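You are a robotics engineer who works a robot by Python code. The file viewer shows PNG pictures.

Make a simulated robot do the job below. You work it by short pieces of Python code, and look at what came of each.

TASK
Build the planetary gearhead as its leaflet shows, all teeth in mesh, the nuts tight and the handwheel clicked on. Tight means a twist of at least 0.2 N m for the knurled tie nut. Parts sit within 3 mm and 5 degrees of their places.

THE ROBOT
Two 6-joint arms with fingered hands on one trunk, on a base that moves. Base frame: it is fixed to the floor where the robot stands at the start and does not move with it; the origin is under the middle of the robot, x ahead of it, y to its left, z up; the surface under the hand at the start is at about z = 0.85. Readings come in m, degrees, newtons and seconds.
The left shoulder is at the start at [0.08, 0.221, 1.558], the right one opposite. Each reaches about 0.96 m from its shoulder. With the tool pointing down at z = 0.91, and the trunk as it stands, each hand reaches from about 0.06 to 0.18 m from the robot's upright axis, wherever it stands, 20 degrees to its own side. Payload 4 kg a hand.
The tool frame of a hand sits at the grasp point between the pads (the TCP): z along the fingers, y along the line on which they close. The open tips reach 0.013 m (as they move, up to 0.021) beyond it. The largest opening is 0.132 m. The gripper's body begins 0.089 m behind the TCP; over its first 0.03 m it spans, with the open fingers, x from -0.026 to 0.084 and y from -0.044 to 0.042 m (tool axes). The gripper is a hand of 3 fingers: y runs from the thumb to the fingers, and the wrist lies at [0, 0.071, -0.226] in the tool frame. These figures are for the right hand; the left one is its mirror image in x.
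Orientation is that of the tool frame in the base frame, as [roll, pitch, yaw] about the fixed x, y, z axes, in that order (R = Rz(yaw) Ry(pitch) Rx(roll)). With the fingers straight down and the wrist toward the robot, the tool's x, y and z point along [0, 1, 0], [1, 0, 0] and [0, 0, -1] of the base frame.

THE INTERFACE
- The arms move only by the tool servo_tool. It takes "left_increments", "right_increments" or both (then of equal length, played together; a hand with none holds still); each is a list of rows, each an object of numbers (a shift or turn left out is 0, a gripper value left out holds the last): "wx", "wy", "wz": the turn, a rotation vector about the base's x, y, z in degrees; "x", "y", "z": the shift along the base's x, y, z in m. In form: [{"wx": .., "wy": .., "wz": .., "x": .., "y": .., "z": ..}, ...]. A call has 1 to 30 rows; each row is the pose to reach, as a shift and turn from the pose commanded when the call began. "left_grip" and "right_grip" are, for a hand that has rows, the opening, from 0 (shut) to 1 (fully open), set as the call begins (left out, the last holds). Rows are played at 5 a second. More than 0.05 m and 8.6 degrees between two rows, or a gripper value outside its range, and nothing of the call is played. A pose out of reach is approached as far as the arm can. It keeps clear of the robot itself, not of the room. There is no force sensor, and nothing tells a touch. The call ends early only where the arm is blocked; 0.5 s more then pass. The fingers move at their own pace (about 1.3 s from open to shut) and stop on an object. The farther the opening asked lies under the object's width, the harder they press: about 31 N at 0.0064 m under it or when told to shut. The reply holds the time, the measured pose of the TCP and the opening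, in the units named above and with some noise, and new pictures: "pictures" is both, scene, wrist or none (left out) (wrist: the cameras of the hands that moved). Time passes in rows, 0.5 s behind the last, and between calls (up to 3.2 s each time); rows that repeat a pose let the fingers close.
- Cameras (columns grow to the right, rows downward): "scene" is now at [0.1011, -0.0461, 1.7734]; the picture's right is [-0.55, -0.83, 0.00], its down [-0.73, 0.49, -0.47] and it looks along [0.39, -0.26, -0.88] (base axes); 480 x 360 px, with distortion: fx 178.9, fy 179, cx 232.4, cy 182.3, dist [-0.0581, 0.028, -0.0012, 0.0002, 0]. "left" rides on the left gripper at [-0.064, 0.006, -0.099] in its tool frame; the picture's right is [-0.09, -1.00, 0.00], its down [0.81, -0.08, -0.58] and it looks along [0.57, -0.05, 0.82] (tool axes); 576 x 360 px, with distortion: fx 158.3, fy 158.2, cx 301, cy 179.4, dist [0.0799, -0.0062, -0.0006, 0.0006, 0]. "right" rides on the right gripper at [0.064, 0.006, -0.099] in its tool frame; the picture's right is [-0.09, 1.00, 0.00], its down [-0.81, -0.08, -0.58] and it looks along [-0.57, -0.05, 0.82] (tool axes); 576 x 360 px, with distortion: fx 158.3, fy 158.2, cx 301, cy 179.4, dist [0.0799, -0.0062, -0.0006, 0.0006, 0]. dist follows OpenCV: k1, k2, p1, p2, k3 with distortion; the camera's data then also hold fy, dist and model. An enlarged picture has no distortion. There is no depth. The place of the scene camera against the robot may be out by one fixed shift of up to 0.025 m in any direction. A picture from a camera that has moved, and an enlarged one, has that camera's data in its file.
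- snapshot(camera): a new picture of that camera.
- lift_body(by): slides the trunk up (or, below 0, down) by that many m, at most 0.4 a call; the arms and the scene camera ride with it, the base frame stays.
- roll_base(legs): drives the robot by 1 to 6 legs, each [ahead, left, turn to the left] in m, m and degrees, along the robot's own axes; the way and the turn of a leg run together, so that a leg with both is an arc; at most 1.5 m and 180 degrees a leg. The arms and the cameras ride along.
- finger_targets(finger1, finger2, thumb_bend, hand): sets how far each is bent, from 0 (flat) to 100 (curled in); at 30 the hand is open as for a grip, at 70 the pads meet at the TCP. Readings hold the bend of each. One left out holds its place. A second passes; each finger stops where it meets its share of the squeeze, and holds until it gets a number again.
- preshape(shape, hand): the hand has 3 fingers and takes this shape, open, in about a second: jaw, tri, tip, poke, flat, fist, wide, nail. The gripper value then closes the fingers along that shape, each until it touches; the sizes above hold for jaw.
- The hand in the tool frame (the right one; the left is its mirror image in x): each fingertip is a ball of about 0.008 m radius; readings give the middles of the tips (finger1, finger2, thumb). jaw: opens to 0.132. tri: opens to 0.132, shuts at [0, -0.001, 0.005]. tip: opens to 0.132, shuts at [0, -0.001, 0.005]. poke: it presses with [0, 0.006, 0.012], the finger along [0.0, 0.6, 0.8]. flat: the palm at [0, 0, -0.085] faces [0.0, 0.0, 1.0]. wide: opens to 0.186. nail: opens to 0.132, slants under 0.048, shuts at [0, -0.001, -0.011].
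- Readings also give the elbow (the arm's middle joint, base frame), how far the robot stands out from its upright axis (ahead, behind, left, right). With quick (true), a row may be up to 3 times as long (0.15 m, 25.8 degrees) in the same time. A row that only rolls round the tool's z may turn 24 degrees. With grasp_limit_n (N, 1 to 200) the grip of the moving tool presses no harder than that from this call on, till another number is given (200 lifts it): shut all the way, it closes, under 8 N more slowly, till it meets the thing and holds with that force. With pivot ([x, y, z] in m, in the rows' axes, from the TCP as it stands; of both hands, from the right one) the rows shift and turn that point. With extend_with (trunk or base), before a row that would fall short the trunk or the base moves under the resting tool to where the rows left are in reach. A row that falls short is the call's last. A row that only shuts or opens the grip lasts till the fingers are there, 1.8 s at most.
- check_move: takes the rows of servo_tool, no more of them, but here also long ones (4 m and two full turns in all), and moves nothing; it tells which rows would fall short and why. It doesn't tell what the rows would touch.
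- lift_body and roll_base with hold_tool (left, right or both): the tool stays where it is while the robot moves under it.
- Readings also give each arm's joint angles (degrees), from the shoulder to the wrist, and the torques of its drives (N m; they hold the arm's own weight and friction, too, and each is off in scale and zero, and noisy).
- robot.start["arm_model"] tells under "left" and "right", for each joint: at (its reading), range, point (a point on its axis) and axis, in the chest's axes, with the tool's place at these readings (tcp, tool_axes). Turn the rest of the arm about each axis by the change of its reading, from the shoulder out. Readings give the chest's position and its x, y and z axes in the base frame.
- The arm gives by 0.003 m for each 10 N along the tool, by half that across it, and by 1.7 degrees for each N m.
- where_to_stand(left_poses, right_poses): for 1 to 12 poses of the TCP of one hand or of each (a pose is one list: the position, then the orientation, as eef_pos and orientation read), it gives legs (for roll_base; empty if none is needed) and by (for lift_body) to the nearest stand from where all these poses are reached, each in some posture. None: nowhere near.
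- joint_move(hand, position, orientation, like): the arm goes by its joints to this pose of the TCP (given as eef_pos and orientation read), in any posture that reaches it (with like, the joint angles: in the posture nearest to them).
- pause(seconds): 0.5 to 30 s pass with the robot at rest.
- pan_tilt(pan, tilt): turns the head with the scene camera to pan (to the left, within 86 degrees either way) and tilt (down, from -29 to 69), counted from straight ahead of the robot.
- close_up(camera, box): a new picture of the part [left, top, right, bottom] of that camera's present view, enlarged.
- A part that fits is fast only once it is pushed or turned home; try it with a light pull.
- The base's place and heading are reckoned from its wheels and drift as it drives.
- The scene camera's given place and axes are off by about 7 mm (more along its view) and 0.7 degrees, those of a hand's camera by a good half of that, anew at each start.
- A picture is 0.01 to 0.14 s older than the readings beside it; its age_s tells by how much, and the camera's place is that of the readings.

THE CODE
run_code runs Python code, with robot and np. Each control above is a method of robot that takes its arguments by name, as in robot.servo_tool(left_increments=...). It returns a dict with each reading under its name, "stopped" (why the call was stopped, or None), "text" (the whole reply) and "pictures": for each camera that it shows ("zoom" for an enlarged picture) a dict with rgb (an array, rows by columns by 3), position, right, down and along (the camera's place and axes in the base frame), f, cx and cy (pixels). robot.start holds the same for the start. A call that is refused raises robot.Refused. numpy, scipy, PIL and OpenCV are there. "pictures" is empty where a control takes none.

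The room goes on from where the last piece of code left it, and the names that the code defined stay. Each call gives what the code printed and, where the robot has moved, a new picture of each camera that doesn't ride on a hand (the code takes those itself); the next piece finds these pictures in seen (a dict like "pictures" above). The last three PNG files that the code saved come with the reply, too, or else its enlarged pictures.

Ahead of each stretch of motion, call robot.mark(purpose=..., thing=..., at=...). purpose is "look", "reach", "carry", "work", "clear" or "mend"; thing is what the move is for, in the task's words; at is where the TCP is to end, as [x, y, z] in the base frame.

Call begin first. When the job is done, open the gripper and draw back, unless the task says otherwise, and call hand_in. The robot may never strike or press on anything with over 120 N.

Request:
begin()

```text
The code runs in /workdir/runs/start0.
time: 0.0
left_eef_pos: [0.6004, 0.2209, 0.9422]
left_orientation: [179.9, 0.1, 90.1]
left_opening: 0.1322
left_shape: jaw
left_bend: [30.0, 30.0, 30.0]
left_fingertips: [[-0.0117, 0.0737, 0.0053], [0.0122, 0.0737, 0.0054], [-0.0007, -0.0752, 0.0043]]
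left_joint angles: [0.0, 38.9, 0.0, 36.9, 0.0, -115.6, 0.0]
left_joint torques: [0.09, 20.05, 0.58, 4.69, 0.04, -0.48, 0.12]
left_elbow: [0.3464, 0.2207, 1.2918]
right_eef_pos: [0.2156, -0.624, 0.9411]
right_orientation: [-179.8, -0.1, 90.0]
right_opening: 0.1317
right_shape: jaw
right_bend: [30.0, 30.0, 30.0]
right_fingertips: [[0.0124, 0.0744, 0.0045], [-0.012, 0.0741, 0.0048], [-0.0004, -0.0753, 0.0038]]
right_joint angles: [63.3, 10.9, 0.0, 80.6, -37.1, -108.0, -69.8]
right_joint torques: [-0.02, 11.12, -1.02, 6.92, -0.59, -0.21, -0.16]
right_elbow: [0.128, -0.3172, 1.1956]
trunk travel left (down, up): [-0.811, 0.029]
robot x, y, heading: [-0.0008, -0.0016, -0.2]
stands out: [0.725, 0.29, 0.291, 0.675]
chest position: [0.0034, -0.0009, 1.5584]
chest axes: [[1.0, 0.0, -0.0024], [0.0, 1.0, 0.0009], [0.0024, -0.0009, 1.0]]
head pan, tilt: [-33.6, 61.8]
at 0 s; pictures: scene
```

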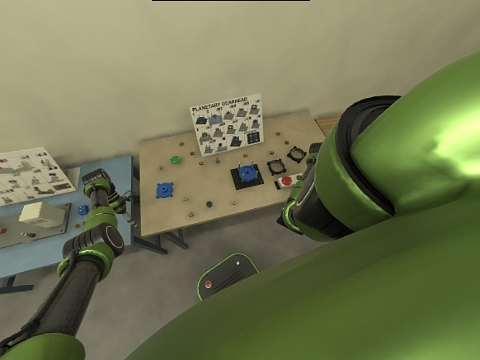

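```python
import json
print({k:(v if k not in('pictures','text') else '...') for k,v in robot.start.items()})
from PIL import Image
def save(p,name,scale=1):
    im=Image.fromarray(np.asarray(p['rgb']).astype('uint8'))
    if scale!=1: im=im.resize((int(im.width*scale),int(im.height*scale)),Image.LANCZOS)
    im.save(name)
r=robot.close_up(camera='scene',box=[185,88,275,160])
z=r['pictures']['zoom']; print({k:v for k,v in z.items() if k!='rgb'}, z['rgb'].shape)
save(z,'leaf.png')
r=robot.close_up(camera='scene',box=[140,135,240,225]); save(r['pictures']['zoom'],'a.png')
r=robot.close_up(camera='scene',box=[220,120,320,210]); save(r['pictures']['zoom'],'b.png')
```

```text
{'stopped': None, 'text': '...', 'time': 0.0, 'left_eef_pos': [0.6004, 0.2209, 0.9422], 'left_orientation': [179.9, 0.1, 90.1], 'left_opening': 0.1322, 'left_shape': 'jaw', 'left_bend': [30.0, 30.0, 30.0], 'left_fingertips': [[-0.0117, 0.0737, 0.0053], [0.0122, 0.0737, 0.0054], [-0.0007, -0.0752, 0.0043]], 'left_joint angles': [0.0, 38.9, 0.0, 36.9, 0.0, -115.6, 0.0], 'left_joint torques': [0.09, 20.05, 0.58, 4.69, 0.04, -0.48, 0.12], 'left_elbow': [0.3464, 0.2207, 1.2918], 'right_eef_pos': [0.2156, -0.624, 0.9411], 'right_orientation': [-179.8, -0.1, 90.0], 'right_opening': 0.1317, 'right_shape': 'jaw', 'right_bend': [30.0, 30.0, 30.0], 'right_fingertips': [[0.0124, 0.0744, 0.0045], [-0.012, 0.0741, 0.0048], [-0.0004, -0.0753, 0.0038]], 'right_joint angles': [63.3, 10.9, 0.0, 80.6, -37.1, -108.0, -69.8], 'right_joint torques': [-0.02, 11.12, -1.02, 6.92, -0.59, -0.21, -0.16], 'right_elbow': [0.128, -0.3172, 1.1956], 'trunk travel left (down, up)': [-0.811, 0.029], 'robot x, y, heading': [-0.0008, -0.0016, -0.2], 'stands out': [0.725, 0.29, 0.291, 0.675], 'chest position': [0.0034, -0.0009, 1.5584], 'chest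 axes': [[1.0, 0.0, -0.0024], [0.0, 1.0, 0.0009], [0.0024, -0.0009, 1.0]], 'head pan, tilt': [-33.6, 61.8], 'pictures': '...', 'arm_model': {'left': {'at': [0.02, 38.95, 0.0, 36.86, 0.01, -115.58, -0.01], 'range': [[-107.0, 107.0], [-66.0, 124.0], [0.0, 0.0], [2.0, 147.0], [-164.0, 164.0], [-115.0, 115.0], [-172.0, 172.0]], 'point': [[0.076, 0.2224, 0.1037], [0.0763, 0.2223, 0.0001], [0.1472, 0.2222, -0.0872], [0.3421, 0.2221, -0.267], [0.4391, 0.2221, -0.3304], [0.6647, 0.2221, -0.3869], [0.62, 0.222, -0.4408]], 'axis': [[-0.0024, 0.0009, 1.0], [0.0003, -1.0, 0.0009], [0.0, 0.0, 0.0], [0.0003, -1.0, 0.0009], [-0.9701, 0.0, 0.2428], [0.0003, -1.0, 0.0011], [0.6379, 0.001, 0.7701]], 'slides': [False, False, False, False, False, False, False], 'tcp': [0.5954, 0.2218, -0.6129], 'tool_axes': [[-0.0002, 1.0, -0.0011], [1.0, 0.0002, 0.0064], [0.0064, -0.0011, -1.0]]}, 'right': {'at': [63.26, 10.88, 0.0, 80.65, -37.05, -108.01, -69.83], 'range': [[-107.0, 107.0], [-66.0, 124.0], [0.0, 0.0], [2.0, 147.0], [-164.0, 164.0], [-115.0, 115.0], [-172.0, 172.0]], 'point': [[0.076, -0.2193, 0.1041], [0.0763, -0.2194, 0.0005], [0.0861, -0.2385, -0.1099], [0.1257, -0.3162, -0.3603], [0.1755, -0.4149, -0.3951], [0.2801, -0.6225, -0.3885], [0.2353, -0.6225, -0.4423]], 'axis': [[0.0024, -0.0009, -1.0], [-0.8931, -0.4499, -0.0017], [0.0, 0.0, 0.0], [-0.8931, -0.4499, -0.0017], [0.4497, -0.8927, 0.0286], [-0.7214, -0.3441, 0.6009], [-0.6398, -0.0007, -0.7685]], 'slides': [False, False, False, False, False, False, False], 'tcp': [0.2103, -0.6227, -0.6144], 'tool_axes': [[0.0001, 1.0, -0.001], [1.0, -0.0001, 0.0039], [0.0039, -0.001, -1.0]]}}}
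{'position': array([ 0.1011, -0.0461,  1.7734]), 'right': array([-5.540e-01, -8.325e-01,  6.000e-04]), 'down': array([-0.7348,  0.4887, -0.4703]), 'along': array([ 0.3913, -0.261 , -0.8825]), 'f': 873.1, 'cx': 251.9, 'cy': 466.9, 'age_s': 0.034} (358, 480, 3)
at 0 s; pictures: leaf.png, a.png, b.png
```

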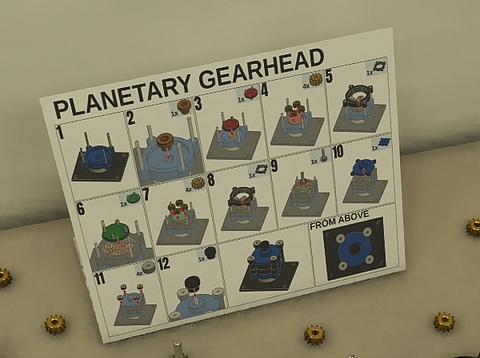

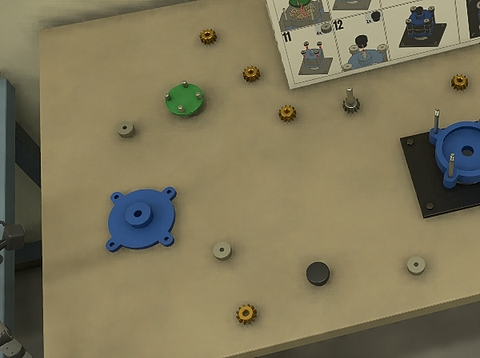

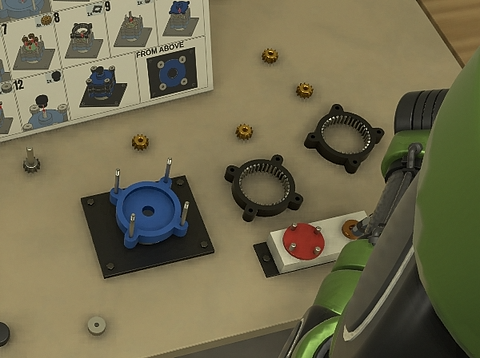

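```python
def zoom(cam,box,name=None,scale=1):
    r=robot.close_up(camera=cam,box=list(box)); z=r['pictures']['zoom']
    if name: save(z,name,scale)
    return z
z=zoom('scene',[192,100,232,130],'l1.png',2)
z=zoom('scene',[226,93,266,123],'l2.png',2)
z=zoom('scene',[197,125,237,155],'l3.png',2)
```

```text
at 0 s; pictures: l1.png, l2.png, l3.png
```

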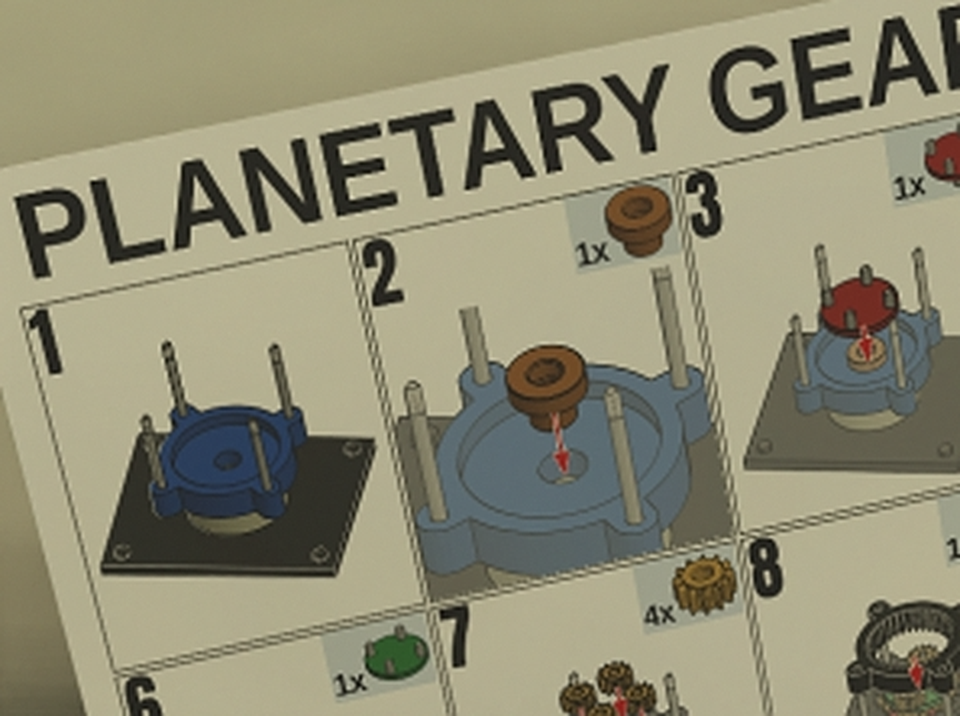

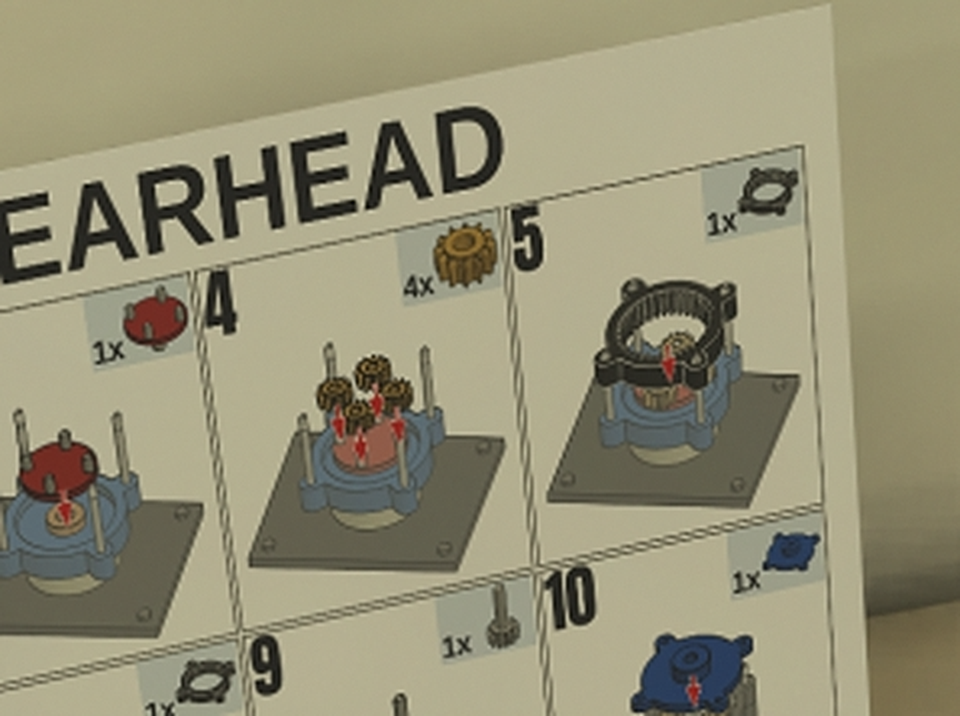

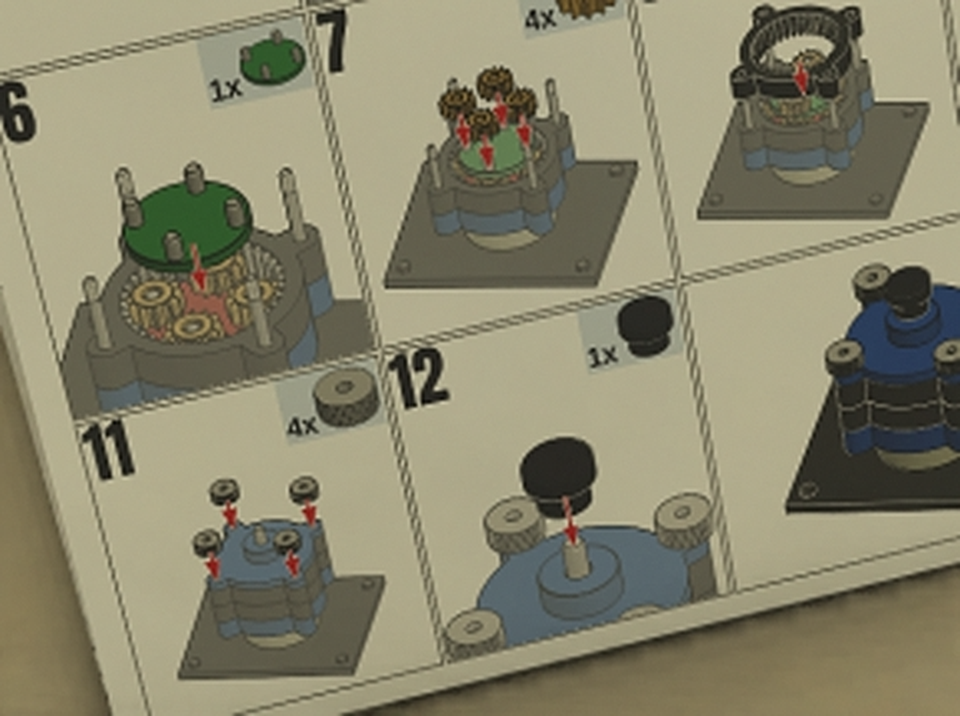

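```python
z=zoom('scene',[227,118,267,148],'l4.png',2)
z=zoom('scene',[228,160,268,190],'l5.png',2)
z=zoom('scene',[265,160,315,197],'l6.png',2)
```

```text
at 0 s; pictures: l4.png, l5.png, l6.png
```

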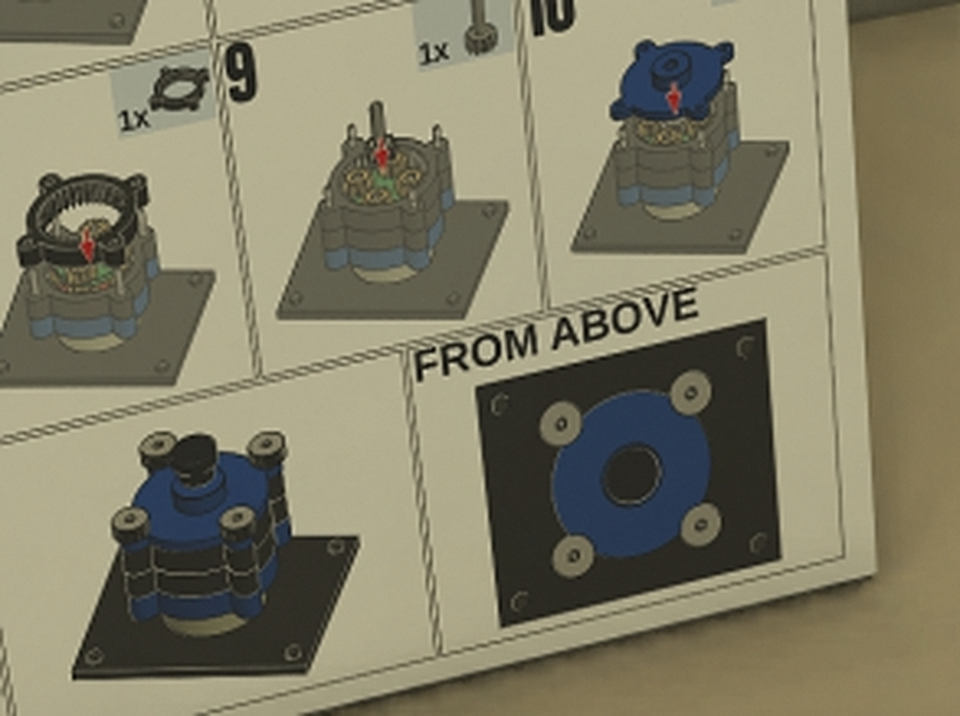

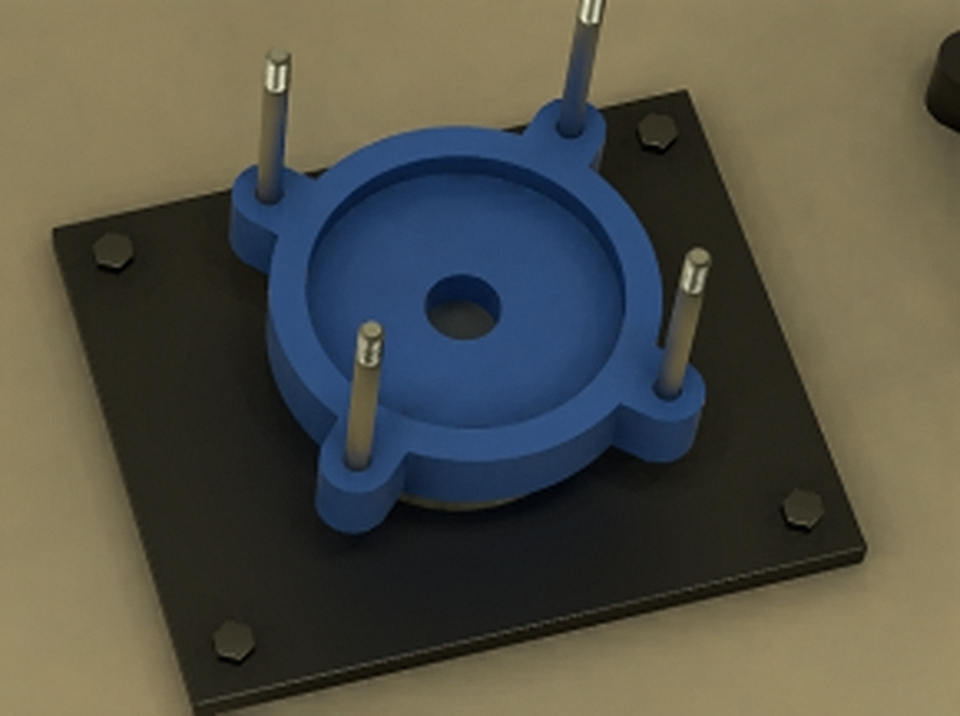

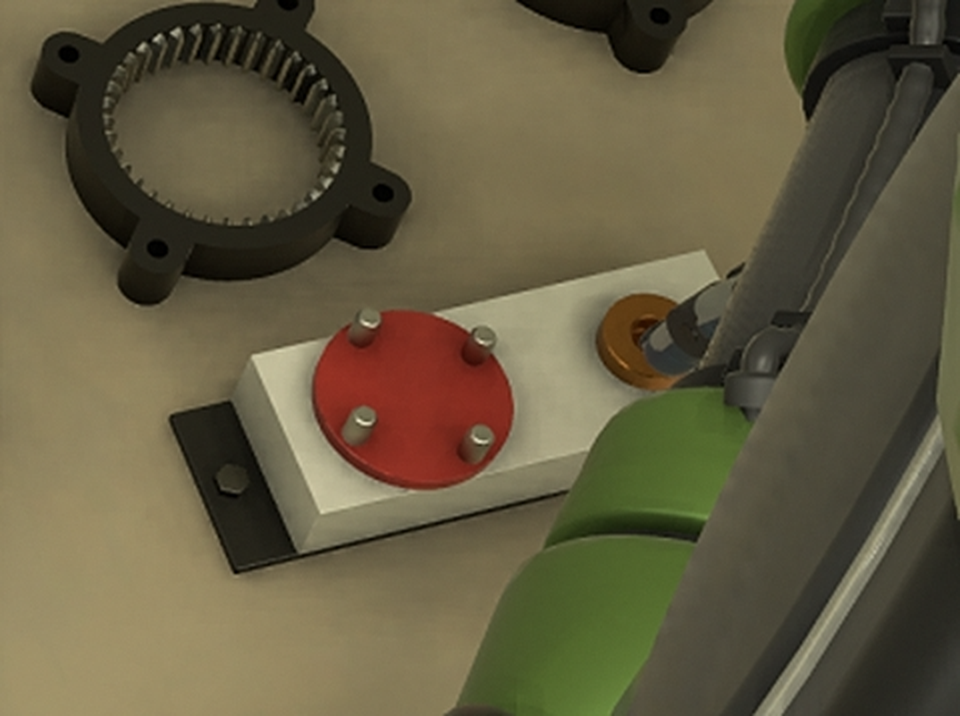

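```python
import cv2
from scipy.spatial.transform import Rotation as Rot
r=robot.snapshot(camera='scene'); S=r['pictures']['scene']; print({k:v for k,v in S.items() if k!='rgb'})
def ray(p,u,v):
    f=p['f']; fy=p.get('fy',f)
    if p.get('dist') is not None:
        K=np.array([[f,0,p['cx']],[0,fy,p['cy']],[0,0,1.]])
        xy=cv2.undistortPointsIter(np.array([[[u,v]]],float),K,np.array(p['dist'],float),None,None,(cv2.TERM_CRITERIA_COUNT|cv2.TERM_CRITERIA_EPS,100,1e-9))[0,0]
    else: xy=np.array([(u-p['cx'])/f,(v-p['cy'])/fy])
    d=np.array(p['along'])+xy[0]*np.array(p['right'])+xy[1]*np.array(p['down'])
    return np.array(p['position'],float),d/np.linalg.norm(d)
def hit(p,u,v,z):
    o,d=ray(p,u,v); return o+d*(z-o[2])/d[2]
def proj(p,P):
    P=np.atleast_2d(P)-np.array(p['position']); 
    c=np.stack([P@np.array(p['right']),P@np.array(p['down']),P@np.array(p['along'])],1)
    f=p['f']; fy=p.get('fy',f)
    if p.get('dist') is not None:
        K=np.array([[f,0,p['cx']],[0,fy,p['cy']],[0,0,1.]])
        return cv2.projectPoints(c,np.zeros(3),np.zeros(3),K,np.array(p['dist'],float))[0][:,0]
    return np.stack([p['cx']+f*c[:,0]/c[:,2],p['cy']+fy*c[:,1]/c[:,2]],1)
for n,(u,v) in dict(tl=(140,140),tr=(308,110),bl=(141,236),br=(285,205),house=(247,174),cover=(165,190),green=(176,160),ring1=(276,167),ring2=(296,154),red=(286,181),leafl=(201,156),leafr=(263,143)).items():
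    print(n,hit(S,u,v,0.85).round(3))
save(S,'s.png',3)
for c in ['left','right']:
    p=robot.snapshot(camera=c)['pictures'][c]; save(p,c+'.png',2); print({k:v for k,v in p.items() if k!='rgb'})
```

```text
{'position': array([ 0.1011, -0.0461,  1.7734]), 'right': array([-5.540e-01, -8.325e-01,  6.000e-04]), 'down': array([-0.7348,  0.4887, -0.4703]), 'along': array([ 0.3913, -0.261 , -0.8825]), 'f': 178.9, 'cx': 232.4, 'cy': 182.3, 'fy': 179.0, 'dist': array([-0.0581,  0.028 , -0.0012,  0.0002,  0.    ]), 'model': 'radial', 'age_s': 0.034}
tl [1.13  0.024 0.85 ]
tr [ 0.71  -1.143  0.85 ]
bl [0.51  0.243 0.85 ]
br [ 0.232 -0.482  0.85 ]
house [ 0.509 -0.423  0.85 ]
cover [0.684 0.032 0.85 ]
green [ 0.84  -0.111  0.85 ]
ring1 [ 0.451 -0.601  0.85 ]
ring2 [ 0.455 -0.775  0.85 ]
red [ 0.343 -0.587  0.85 ]
leafl [ 0.779 -0.258  0.85 ]
leafr [ 0.644 -0.653  0.85 ]
{'position': array([0.6069, 0.156 , 1.0436]), 'right': array([-0.9956, -0.0944, -0.0014]), 'down': array([-0.078 ,  0.8142,  0.5753]), 'along': array([-0.0532,  0.5728, -0.8179]), 'f': 158.3, 'cx': 301.0, 'cy': 179.4, 'fy': 158.2, 'dist': array([ 0.0799, -0.0062, -0.0006,  0.0006,  0.    ]), 'model': 'radial', 'age_s': 0.038}
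{'position': array([ 0.2207, -0.5589,  1.041 ]), 'right': array([ 0.9956, -0.0941, -0.0019]), 'down': array([-0.0759, -0.8152,  0.5743]), 'along': array([-0.0556, -0.5716, -0.8186]), 'f': 158.3, 'cx': 301.0, 'cy': 179.4, 'fy': 158.2, 'dist': array([ 0.0799, -0.0062, -0.0006,  0.0006,  0.    ]), 'model': 'radial', 'age_s': 0.034}
at 0 s; pictures: s.png, left.png, right.png
```

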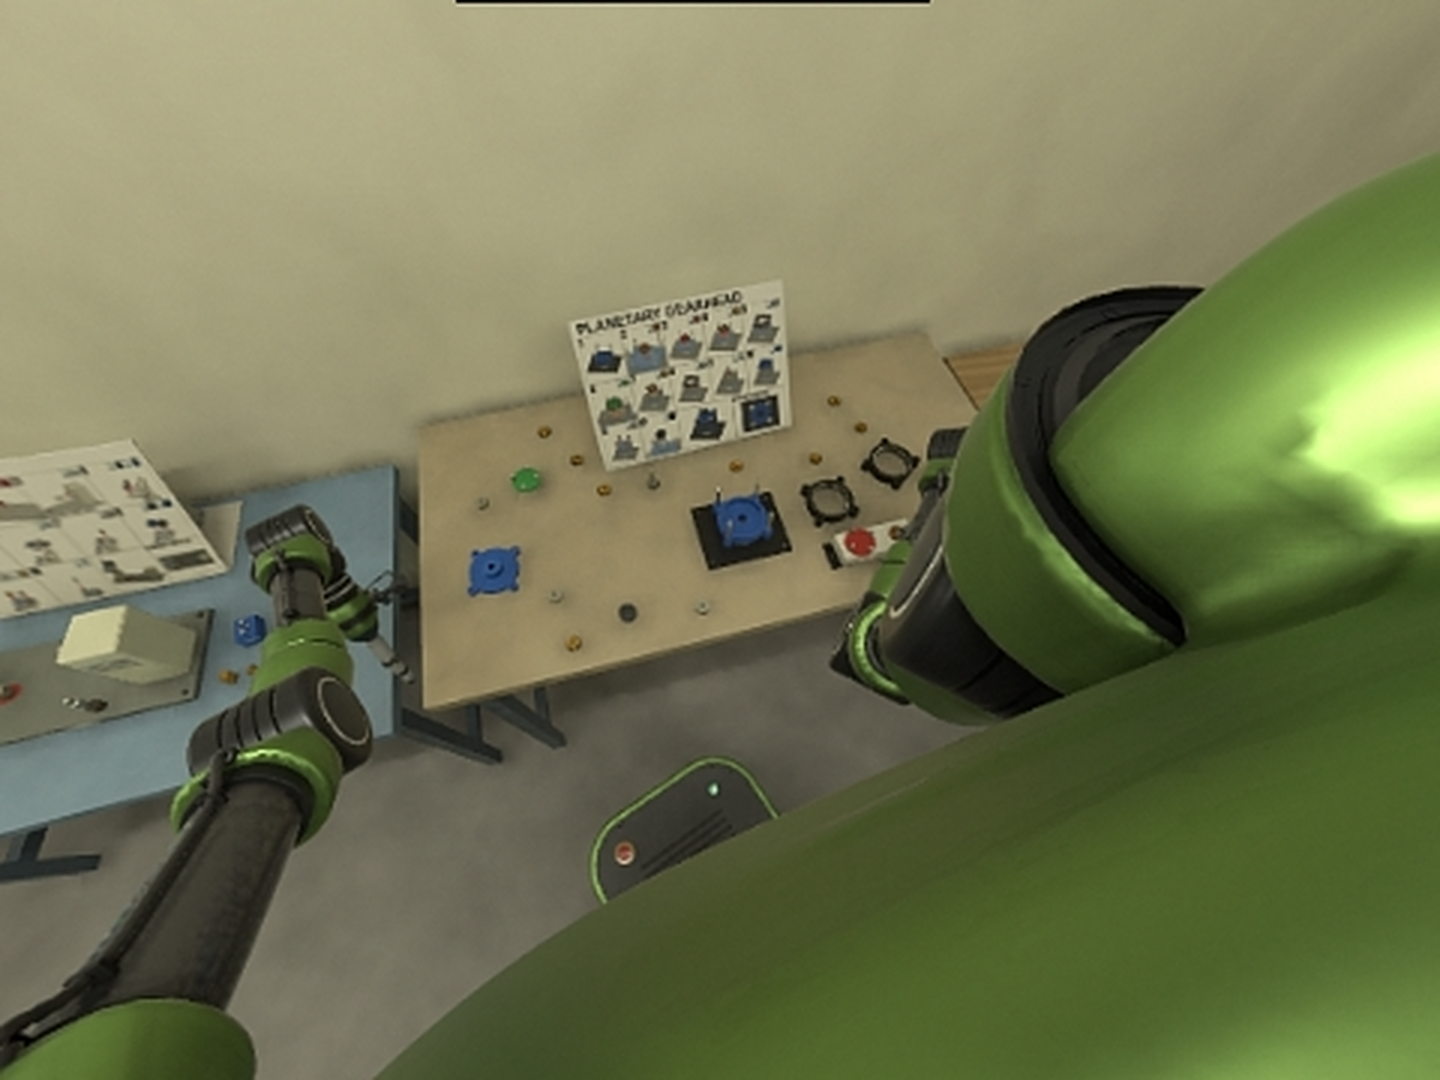

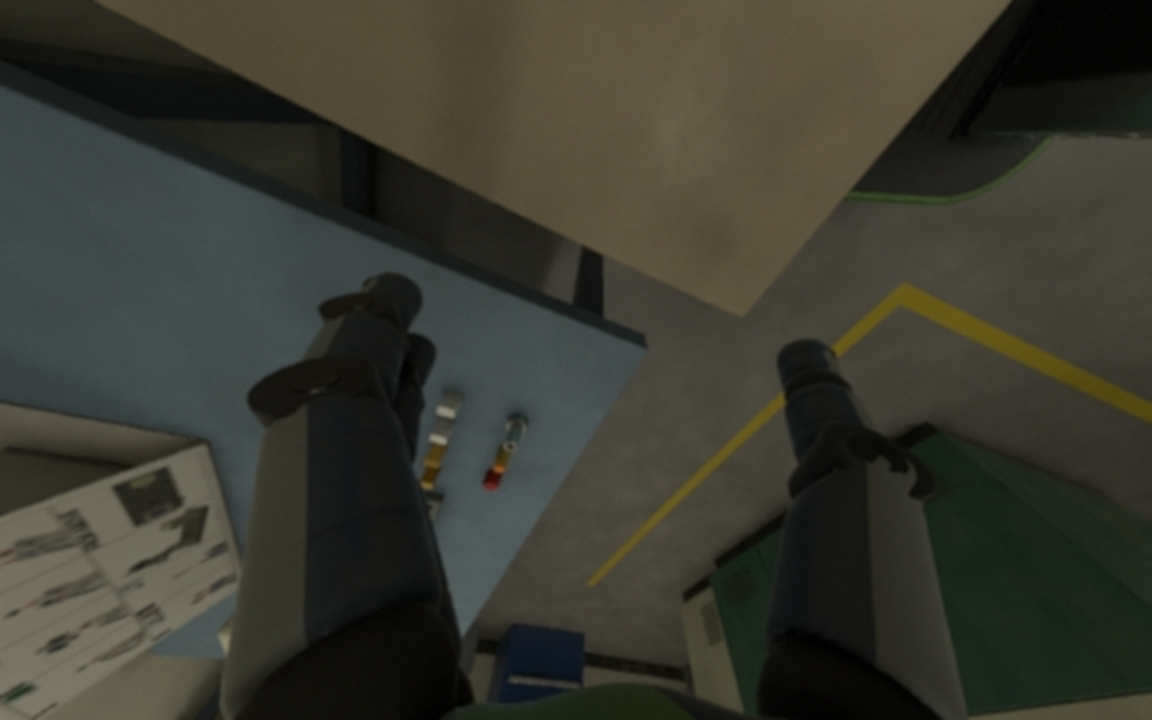

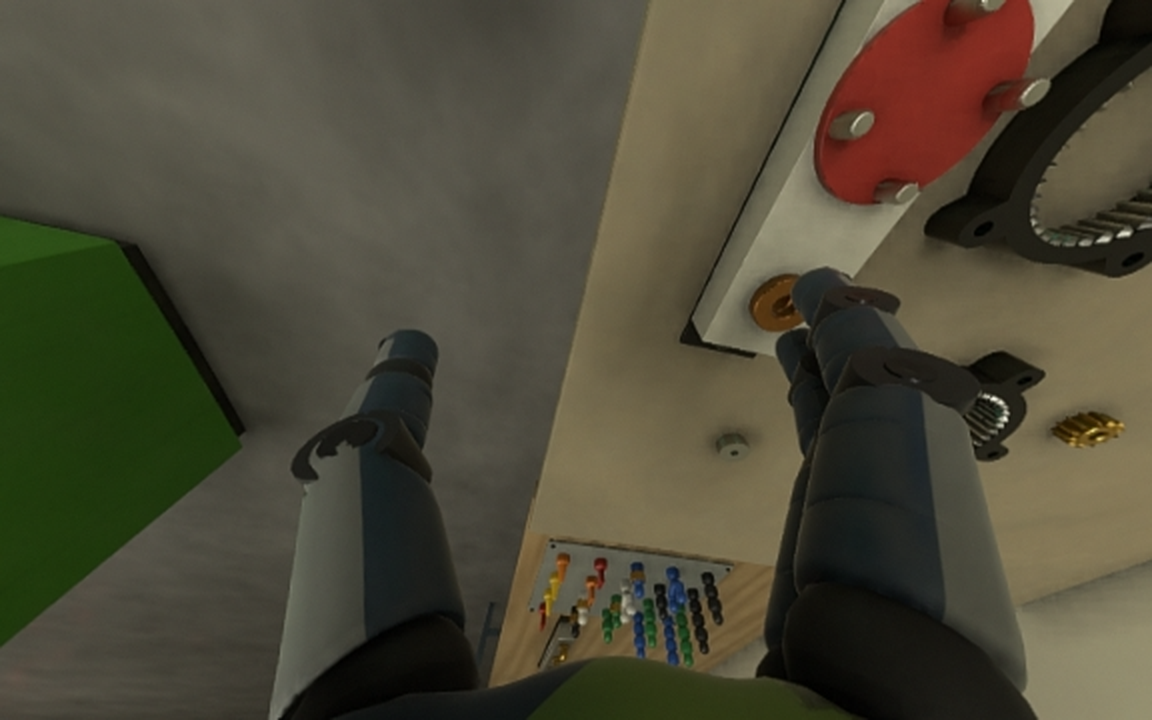

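```python
AM=robot.start['arm_model']
def rodr(a,t): 
    return Rot.from_rotvec(np.array(a)/np.linalg.norm(a)*t).as_matrix()
JI=[0,1,3,4,5,6]
def fk(h,q,allp=False):
    m=AM[h]; R=np.eye(3); t=np.zeros(3); pts=[]; axs=[]
    for j in JI:
        a=np.array(m['axis'][j]); a=a/np.linalg.norm(a); p=np.array(m['point'][j])
        pts.append(R@p+t); axs.append(R@a)
        th=np.radians(q[j]-m['at'][j]); K=np.array([[0,-a[2],a[1]],[a[2],0,-a[0]],[-a[1],a[0],0]])
        Rj=np.eye(3)+np.sin(th)*K+(1-np.cos(th))*K@K
        t=R@(p-Rj@p)+t; R=R@Rj
    T=np.array(m['tool_axes']).T
    out=(R@np.array(m['tcp'])+t, R@T)
    return out+(pts,axs) if allp else out
print(fk('left',AM['left']['at']))
def ik(h,p,R,q0,it=60):
    q=np.array(q0,float); rg=np.array(AM[h]['range'])
    for i in range(it):
        pp,RR,pts,axs=fk(h,q,True)
        e=np.r_[p-pp,0.3*Rot.from_matrix(R@RR.T).as_rotvec()]
        if np.linalg.norm(e)<2e-5: break
        J=np.array([np.r_[np.cross(a,pp-o),0.3*a] for o,a in zip(pts,axs)]).T
        dq=J.T@np.linalg.solve(J@J.T+1e-5*np.eye(6),e)
        m=np.abs(dq).max()
        if m>0.35: dq*=0.35/m
        q[JI]+=np.degrees(dq); q=np.clip(q,rg[:,0],rg[:,1])
    return q,np.linalg.norm(e)
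def Rdown(yaw): return Rot.from_euler('xyz',[180,0,yaw],degrees=True).as_matrix()
z=zoom('scene',[140,140,220,200],'a.png',2); Za=z
z=zoom('scene',[160,180,240,240],'b.png',2); Zb=z
z=zoom('scene',[225,122,305,182],'c.png',2); Zc=z
```

```text
(array([ 0.5954,  0.2218, -0.6129]), array([[-2.0e-04,  1.0e+00,  6.4e-03],
       [ 1.0e+00,  2.0e-04, -1.1e-03],
       [-1.1e-03,  6.4e-03, -1.0e+00]]))
at 0 s; pictures: a.png, b.png, c.png
```

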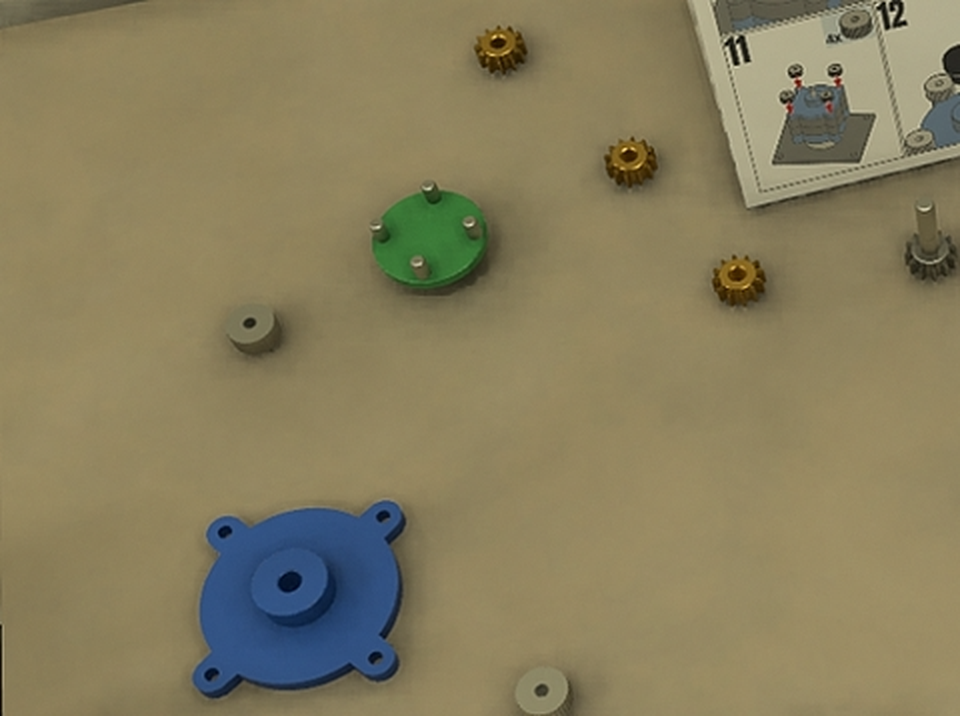

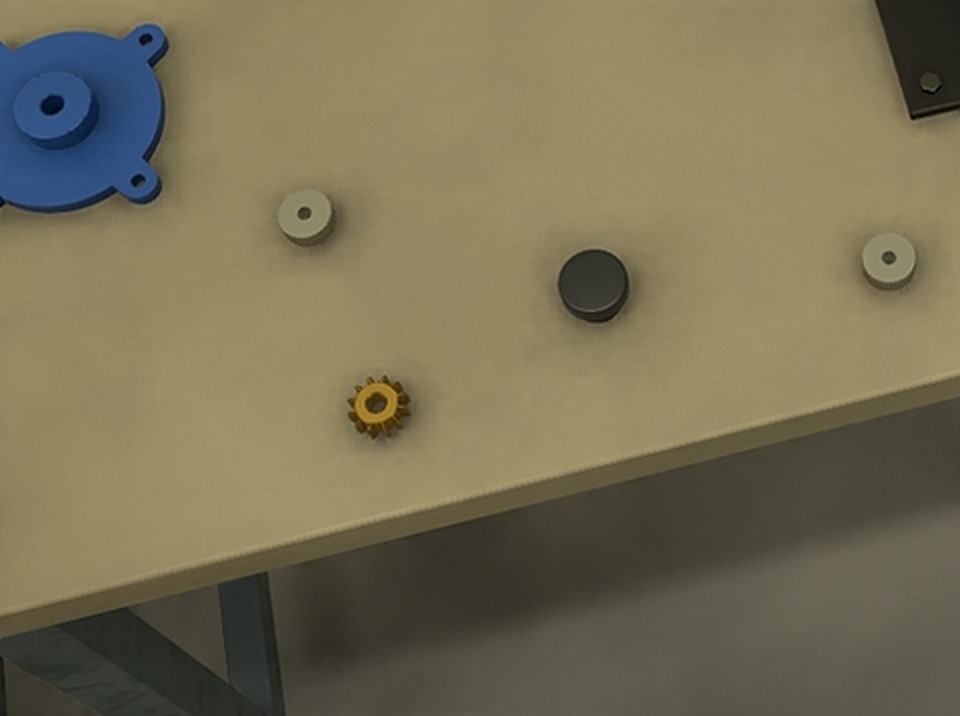

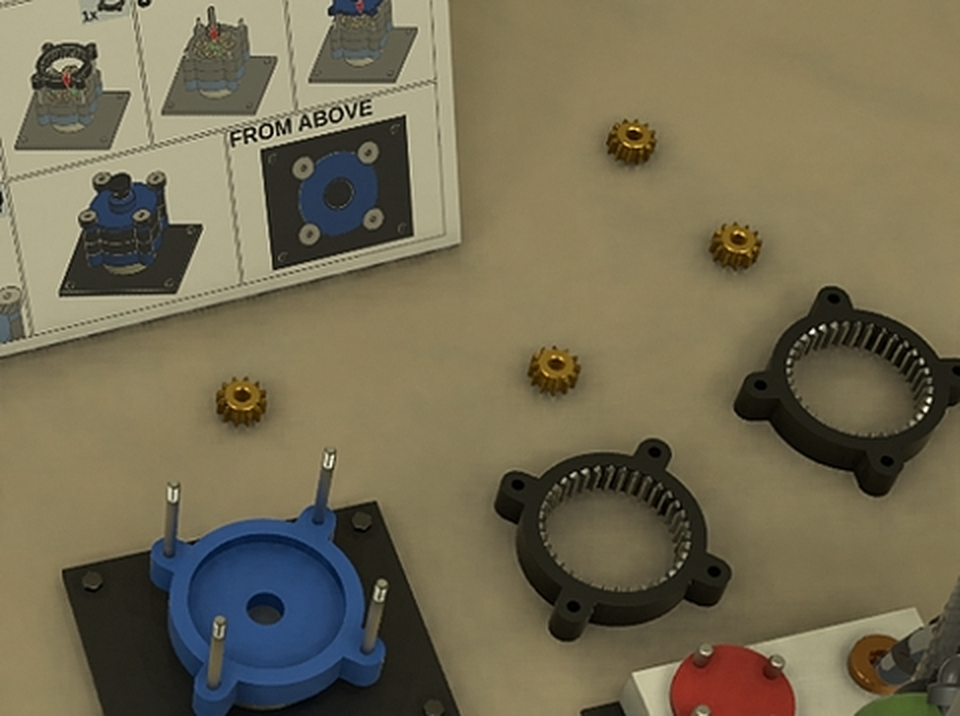

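```python
def h2(p,u,v,z,s=2): return hit(p,(u+0.5)/s-0.5,(v+0.5)/s-0.5,z)
Rw=robot.snapshot(camera='right')['pictures']['right']
P0=dict(g1=h2(Za,499,43,.862),g2=h2(Za,629,155,.862),g3=h2(Za,738,273,.862),g4=h2(Zb,376,403,.862),
 g5=h2(Zc,242,395,.862),g6=h2(Zc,556,364,.862),g7=h2(Zc,738,239,.862),g8=h2(Zc,634,135,.862),
 green=h2(Za,429,235,.868),n1=h2(Za,250,323,.862),n2=h2(Zb,304,213,.862),n3=h2(Zb,889,258,.862),n4=h2(Rw,735,452,.862),
 wheel=h2(Zb,593,282,.875),cover=h2(Za,289,581,.87),sun=h2(Za,930,250,.862),ring1=h2(Zc,613,529,.868),ring2=h2(Zc,859,379,.868),
 house=h2(Zc,265,607,.90),red=h2(Zc,733,692,.885),bush=h2(Zc,880,660,.885))
th=np.radians(-21); ex=np.array([np.cos(th),np.sin(th),0]); ey=np.array([-np.sin(th),np.cos(th),0])
for k,v in P0.items(): print(k,v.round(3),round(v@ex,3),round(v@ey,3))
print('edge',h2(Zb,0,615,.85).round(3),h2(Zb,958,373,.85).round(3))
print('leaflet bottom',h2(Za,750,208,.85)@ex,h2(Za,750,208,.85)@ey,h2(Zc,461,243,.85)@ex,h2(Zc,461,243,.85)@ey)
print('ring holes',[h2(Zc,*a,.868).round(4) for a in [(517,485),(654,452),(714,572),(572,607)]])
print('cover holes',[h2(Za,*a,.856).round(4) for a in [(224,531),(383,516),(375,658),(212,674)]])
print('green pins',[h2(Za,*a,.88).round(4) for a in [(429,187),(470,221),(418,262),(377,225)]])
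```

```text
g1 [ 0.933 -0.196  0.862] 0.942 0.152
g2 [ 0.825 -0.22   0.862] 0.849 0.09
g3 [ 0.725 -0.232  0.862] 0.76 0.044
g4 [ 0.469 -0.027  0.862] 0.447 0.143
g5 [ 0.624 -0.492  0.862] 0.759 -0.236
g6 [ 0.547 -0.645  0.862] 0.742 -0.406
g7 [ 0.558 -0.785  0.862] 0.802 -0.532
g8 [ 0.649 -0.787  0.862] 0.888 -0.502
green [ 0.831 -0.108  0.868] 0.815 0.197
n1 [ 0.837 -0.008  0.862] 0.784 0.292
n2 [ 0.57  -0.041  0.862] 0.547 0.166
n3 [ 0.399 -0.257  0.862] 0.465 -0.097
n4 [ 0.311 -0.79   0.862] 0.574 -0.626
wheel [ 0.46  -0.135  0.875] 0.478 0.038
cover [0.683 0.034 0.87 ] 0.626 0.276
sun [ 0.682 -0.323  0.862] 0.753 -0.057
ring1 [ 0.447 -0.598  0.868] 0.631 -0.398
ring2 [ 0.447 -0.769  0.868] 0.693 -0.557
house [ 0.493 -0.409  0.9  ] 0.607 -0.205
red [ 0.337 -0.575  0.885] 0.52 -0.416
bush [ 0.31  -0.646  0.885] 0.521 -0.492
edge [0.479 0.153 0.85 ] [ 0.339 -0.255  0.85 ]
leaflet bottom 0.8090090476395619 0.032054523857322964 0.8425843068539385 -0.3859037943817502
ring holes [array([ 0.4948, -0.5739,  0.868 ]), array([ 0.4714, -0.6466,  0.868 ]), array([ 0.3985, -0.6233,  0.868 ]), array([ 0.4222, -0.5503,  0.868 ])]
cover holes [array([0.7352, 0.0505, 0.856 ]), array([ 0.6997, -0.0178,  0.856 ]), array([0.6316, 0.0173, 0.856 ]), array([0.6666, 0.085 , 0.856 ])]
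green pins [array([ 0.8497, -0.12  ,  0.88  ]), array([ 0.8181, -0.1284,  0.88  ]), array([ 0.8095, -0.0951,  0.88  ]), array([ 0.8424, -0.0873,  0.88  ])]
at 0 s; pictures: none, as the robot has not moved
```

```python
import time
th=np.radians(-19); ex=np.array([np.cos(th),np.sin(th),0]); ey=np.array([-np.sin(th),np.cos(th),0])
T0={k:np.array([v@ex,v@ey,v[2]]) for k,v in P0.items()}
print({k:v.round(3).tolist() for k,v in T0.items()})
# closed form IK (shoulder yaw, planar two-link, spherical wrist)
GEO={}
for h in ['left','right']:
    q0=np.zeros(7); p,R,pts,axs=fk(h,q0,True)
    print(h,np.round(p,3),np.round(R,3).tolist(),[np.round(a,3).tolist() for a in pts],[np.round(a,2).tolist() for a in axs])
```

```text
{'g1': [0.946, 0.119, 0.862], 'g2': [0.851, 0.06, 0.862], 'g3': [0.761, 0.017, 0.862], 'g4': [0.452, 0.127, 0.862], 'g5': [0.75, -0.262, 0.862], 'g6': [0.727, -0.431, 0.862], 'g7': [0.783, -0.56, 0.862], 'g8': [0.87, -0.533, 0.862], 'green': [0.821, 0.169, 0.868], 'n1': [0.794, 0.265, 0.862], 'n2': [0.552, 0.147, 0.862], 'n3': [0.461, -0.113, 0.862], 'n4': [0.551, -0.646, 0.862], 'wheel': [0.479, 0.022, 0.875], 'cover': [0.635, 0.254, 0.87], 'sun': [0.75, -0.083, 0.862], 'ring1': [0.617, -0.42, 0.868], 'ring2': [0.673, -0.581, 0.868], 'house': [0.599, -0.226, 0.9], 'red': [0.505, -0.434, 0.885], 'bush': [0.504, -0.51, 0.885]}
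left [ 0.169  0.221 -0.935] [[-0.0, 0.765, 0.645], [1.0, 0.001, -0.001], [-0.001, 0.645, -0.765]] [[0.076, 0.222, 0.104], [0.076, 0.222, 0.0], [0.115, 0.222, -0.375], [0.077, 0.222, -0.484], [0.078, 0.222, -0.717], [0.078, 0.222, -0.787]] [[-0.0, 0.0, 1.0], [-0.0, -1.0, 0.0], [-0.0, -1.0, 0.0], [-0.0, 0.0, 1.0], [-0.0, -1.0, 0.0], [-0.0, 0.0, 1.0]]
right [ 0.169 -0.22  -0.935] [[0.0, 0.764, 0.645], [1.0, 0.001, -0.001], [-0.001, 0.645, -0.764]] [[0.076, -0.219, 0.104], [0.076, -0.219, 0.0], [0.115, -0.22, -0.374], [0.077, -0.22, -0.484], [0.078, -0.22, -0.716], [0.078, -0.22, -0.786]] [[0.0, -0.0, -1.0], [-0.0, -1.0, 0.0], [-0.0, -1.0, 0.0], [0.0, -0.0, -1.0], [-0.0, -1.0, 0.0], [0.0, -0.0, -1.0]]
at 0 s; pictures: none, as the robot has not moved
```

```python
for h in ['left','right']:
    p,R,pts,axs=fk(h,np.zeros(7),True)
    GEO[h]=dict(S=pts[1],E=pts[2]-pts[1],F=pts[4]-pts[2],R0=R,w=R.T@(pts[4]-p),s=1 if h=='left' else -1,rg=np.array(AM[h]['range']))
def Rz(a): c,s=np.cos(a),np.sin(a); return np.array([[c,-s,0],[s,c,0],[0,0,1]])
def Ry(a): c,s=np.cos(a),np.sin(a); return np.array([[c,0,s],[0,1,0],[-s,0,c]])
def wrap(a): return (np.asarray(a)+180)%360-180
def aik(h,p,R):
    # p,R in chest frame -> list of (q,margin)
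    g=GEO[h]; W=p+R@g['w']-g['S']; s=g['s']
    a1=np.arctan2(W[1],W[0]); r=np.hypot(W[0],W[1]); zz=W[2]
    l1=np.hypot(g['E'][0],g['E'][2]); l2=np.hypot(g['F'][0],g['F'][2])
    b1=np.arctan2(g['E'][0],-g['E'][2]); b2=np.arctan2(g['F'][0],-g['F'][2])
    D=np.hypot(r,zz); c=(D*D-l1*l1-l2*l2)/(2*l1*l2)
    if c>1: return []
    e=np.arccos(c); ph=np.arctan2(r,-zz)-np.arctan2(l2*np.sin(e),l1+l2*np.cos(e))
    q2=ph-b1; q4=e-b2+b1
    M=(Rz(a1)@Ry(-q2-q4)).T@R@g['R0'].T
    out=[]
    for sg in (1,-1):
        b=sg*np.arccos(np.clip(M[2,2],-1,1)); a=np.arctan2(sg*M[1,2],sg*M[0,2]); cc=np.arctan2(sg*M[2,1],-sg*M[2,0])
        q=np.degrees([s*a1,q2,0,q4,s*a,-b,s*cc]); rg=g['rg']
        m=np.minimum(q-rg[:,0],rg[:,1]-q); m[2]=999; m[3]=min(q[3]-15,147-q[3])
        out.append((q,m.min()))
    return out
print(aik('right',np.array(AM['right']['tcp']),np.array(AM['right']['tool_axes']).T))
def yawset(h,pt,d0,l0,cz,z=None,branch=0):
    p=np.array([pt[0]-d0,pt[1]-l0,(z or pt[2])-cz]); s=''
    for yaw in range(-180,180,10):
        o=aik(h,p,Rdown(yaw))
        s+= '.' if not o else ('#' if o[0][1]>3 and o[1][1]>3 else 'a' if o[0][1]>3 else 'b' if o[1][1]>3 else '.')
    return s
for d0,l0,cz in [(0.1,-0.2,1.35),(0.18,-0.2,1.35),(0.18,-0.2,1.45),(0.18,-0.2,1.25)]:
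    print(d0,l0,cz); print('             -180     -90      0        90')
    for h,ks in [('left',['house','g1','g2','g3','g4','g5','green','n1','n2','n3','wheel','cover','sun']),('right',['house','g5','g6','g7','g8','n4','n3','ring1','ring2','red','bush','sun'])]:
        for k in ks: print('%-6s%-7s'%(h,k)+yawset(h,T0[k],d0,l0,cz,z=0.94 if k=='house' else None))
```

```text
[(array([  63.17408574,   10.85677895,    0.        ,   80.63430226,
        -37.02631084, -108.04060989,  -69.69807732]), np.float64(6.959390112313116)), (array([ 63.17408574,  10.85677895,   0.        ,  80.63430226,
       142.97368916, 108.04060989, 110.30192268]), np.float64(6.959390112313116))]
0.1 -0.2 1.35
             -180     -90      0        90
left  house  ####a...a#####.....................#
left  g1     ....................................
left  g2     ..#####aa..a######..................
left  g3     #######aa.aa#########.............##
left  g4     ....#####aa.aa######................
left  g5     ####aa..a#########..............####
left  green  .#######aa..a#######................
left  n1     ..#######aa..a#######...............
left  n2     ...######a..aa######................
left  n3     #####a..a######....................#
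left  wheel  ..#####aa.aa#####...................
left  cover  ...#######a..aa#######..............
left  sun    ######aa.aa########..............###
right house  ....#####aa..aa#####................
right g5     #########a..aa########..............
right g6     #######a..aa########...............#
right g7     ######a..aa##########..........#####
right g8     ...###aa.aa####.....................
right n4     ####a..aa######...................##
right n3     ......######a..aa######.............
right ring1  .######a..aa######..................
right ring2  #####aa..a#######.................##
right red    ..#####a..aa#####...................
right bush   ######a..a######....................
right sun    ...#######aa.aa#######..............
0.18 -0.2 1.35
             -180     -90      0        90
left  house  ###aa..a#####......................#
left  g1     ....####a..aa####...................
left  g2     #######aa..a#########.............##
left  g3     #######a..aa#######.................
left  g4     ....######aa.a######................
left  g5     ####aa.aa########...............####
left  green  ########aa..aa########..............
left  n1     .########aa..a#########.............
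left  n2     ....#####aa..a######................
left  n3     ####a..a######....................##
left  wheel  ..#####.....#####...................
left  cover  ....######aa..a######...............
left  sun    ######a..aa#######.................#
right house  ......####a...a####.................
right g5     ..#######a..aa#######...............
right g6     #######a..aa#######.................
right g7     #####aa..aa#######................##
right g8     ######aa.aa##########...........####
right n4     ###aa..a######...................###
right n3     .......######a..aa######............
right ring1  .######aa.aa######..................
right ring2  #####a..aa######...................#
right red    ..#####a..a######...................
right bush   #####aa.aa#####.....................
right sun    .#########aa..a##########...........
0.18 -0.2 1.45
             -180     -90      0        90
left  house  ###aa..a#######..................###
left  g1     ....................................
left  g2     ########a..a#########..............#
left  g3     #######aa.aa##########...........###
left  g4     ..#########a.a########..............
left  g5     ####aa.aa###########.........#######
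left  green  #########a..a##########............#
left  n1     .#########a..a#########.............
left  n2     ..########a..a########..............
left  n3     ####aa.a########................####
left  wheel  ########a.a########.................
left  cover  ..########aa.aa#########............
left  sun    ######aa.aa#########............####
right house  ...#######aa.aa######...............
right g5     #########a..aa##########...........#
right g6     #######aa.aa#########.............##
right g7     ######a..a############........######
right g8     ######aa.aa######...................
right n4     ####a..a########...............#####
right n3     .....########a..a#########..........
right ring1  #######aa.aa########...............#
right ring2  #####aa.aa########..............####
right red    #######aa.a########.................
right bush   ######a.a########.................##
right sun    ..#########a..a#########............
0.18 -0.2 1.25
             -180     -90      0        90
left  house  ..##....##..........................
left  g1     .#######a..aa######.................
left  g2     .######aa..aa######.................
left  g3     ..#####a...a#####...................
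left  g4     ....................................
left  g5     ####a...a######...................##
left  green  ..######aa..aa######................
left  n1     ...######aa..aa######...............
left  n2     ......###aa..a####..................
left  n3     ....................................
left  wheel  ....................................
left  cover  ......####a...a####.................
left  sun    .#####a...a#####....................
right house  .........#a...a.....................
right g5     ....#####a..aa#####.................
right g6     ..#####a...a####....................
right g7     #####aa..aa#####....................
right g8     ######a...a#######.................#
right n4     ###aa..a####........................
right n3     .........####a..aa###...............
right ring1  ....###a...a###.....................
right ring2  .####a...a####......................
right red    ....................................
right bush   ....................................
right sun    ....######aa..aa######..............
at 0 s; pictures: none, as the robot has not moved
```

```python
t=time.time()
def zat(cam,P,w=None,base=None,name=None,scale=2):
    # enlarged picture centred on the 3D point P
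    b=base or robot.snapshot(camera=cam)['pictures'][cam]
    H,W=b['rgb'].shape[:2]; w=w or W/6; hh=w*H/W
    u,v=proj(b,P)[0]
    l=float(np.clip(u-w/2,0,W-w)); tp=float(np.clip(v-hh/2,0,H-hh))
    return zoom(cam,[l,tp,l+w,tp+hh],name,scale)
A0={}
for k in ['house','ring1','ring2','red','green','cover','sun','wheel','n3','g4','g1','g8']:
    A0[k]=zat('scene',P0[k],base=S)
print(time.time()-t)
print({k:v for k,v in A0['house'].items() if k!='rgb'},A0['house']['rgb'].shape)
R0a=zoom('right',[400,0,560,110],'a.png',2)
R0b=zoom('right',[330,110,426,170+10],'b.png',2)
R0c=zoom('right',[480,160,576,230],'c.png',2)
print({k:v for k,v in R0a.items() if k!='rgb'},R0a['rgb'].shape)
print({k:v for k,v in R0b.items() if k!='rgb'},R0b['rgb'].shape)
```

```text
6.335042476654053
{'position': array([ 0.1011, -0.0461,  1.7734]), 'right': array([-5.540e-01, -8.325e-01,  6.000e-04]), 'down': array([-0.7348,  0.4887, -0.4703]), 'along': array([ 0.3913, -0.261 , -0.8825]), 'f': 1062.4, 'cx': 151.0, 'cy': 236.5, 'age_s': 0.034} (358, 480, 3)
{'position': array([ 0.2207, -0.5589,  1.041 ]), 'right': array([ 0.9956, -0.0941, -0.0019]), 'down': array([-0.0759, -0.8152,  0.5743]), 'along': array([-0.0556, -0.5716, -0.8186]), 'f': 553.0, 'cx': -263.1, 'cy': 569.3, 'age_s': 0.034} (358, 576, 3)
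{'position': array([ 0.2207, -0.5589,  1.041 ]), 'right': array([ 0.9956, -0.0941, -0.0019]), 'down': array([-0.0759, -0.8152,  0.5743]), 'along': array([-0.0556, -0.5716, -0.8186]), 'f': 824.0, 'cx': -97.6, 'cy': 355.2, 'age_s': 0.034} (358, 576, 3)
at 0 s; pictures: a.png, b.png, c.png
```

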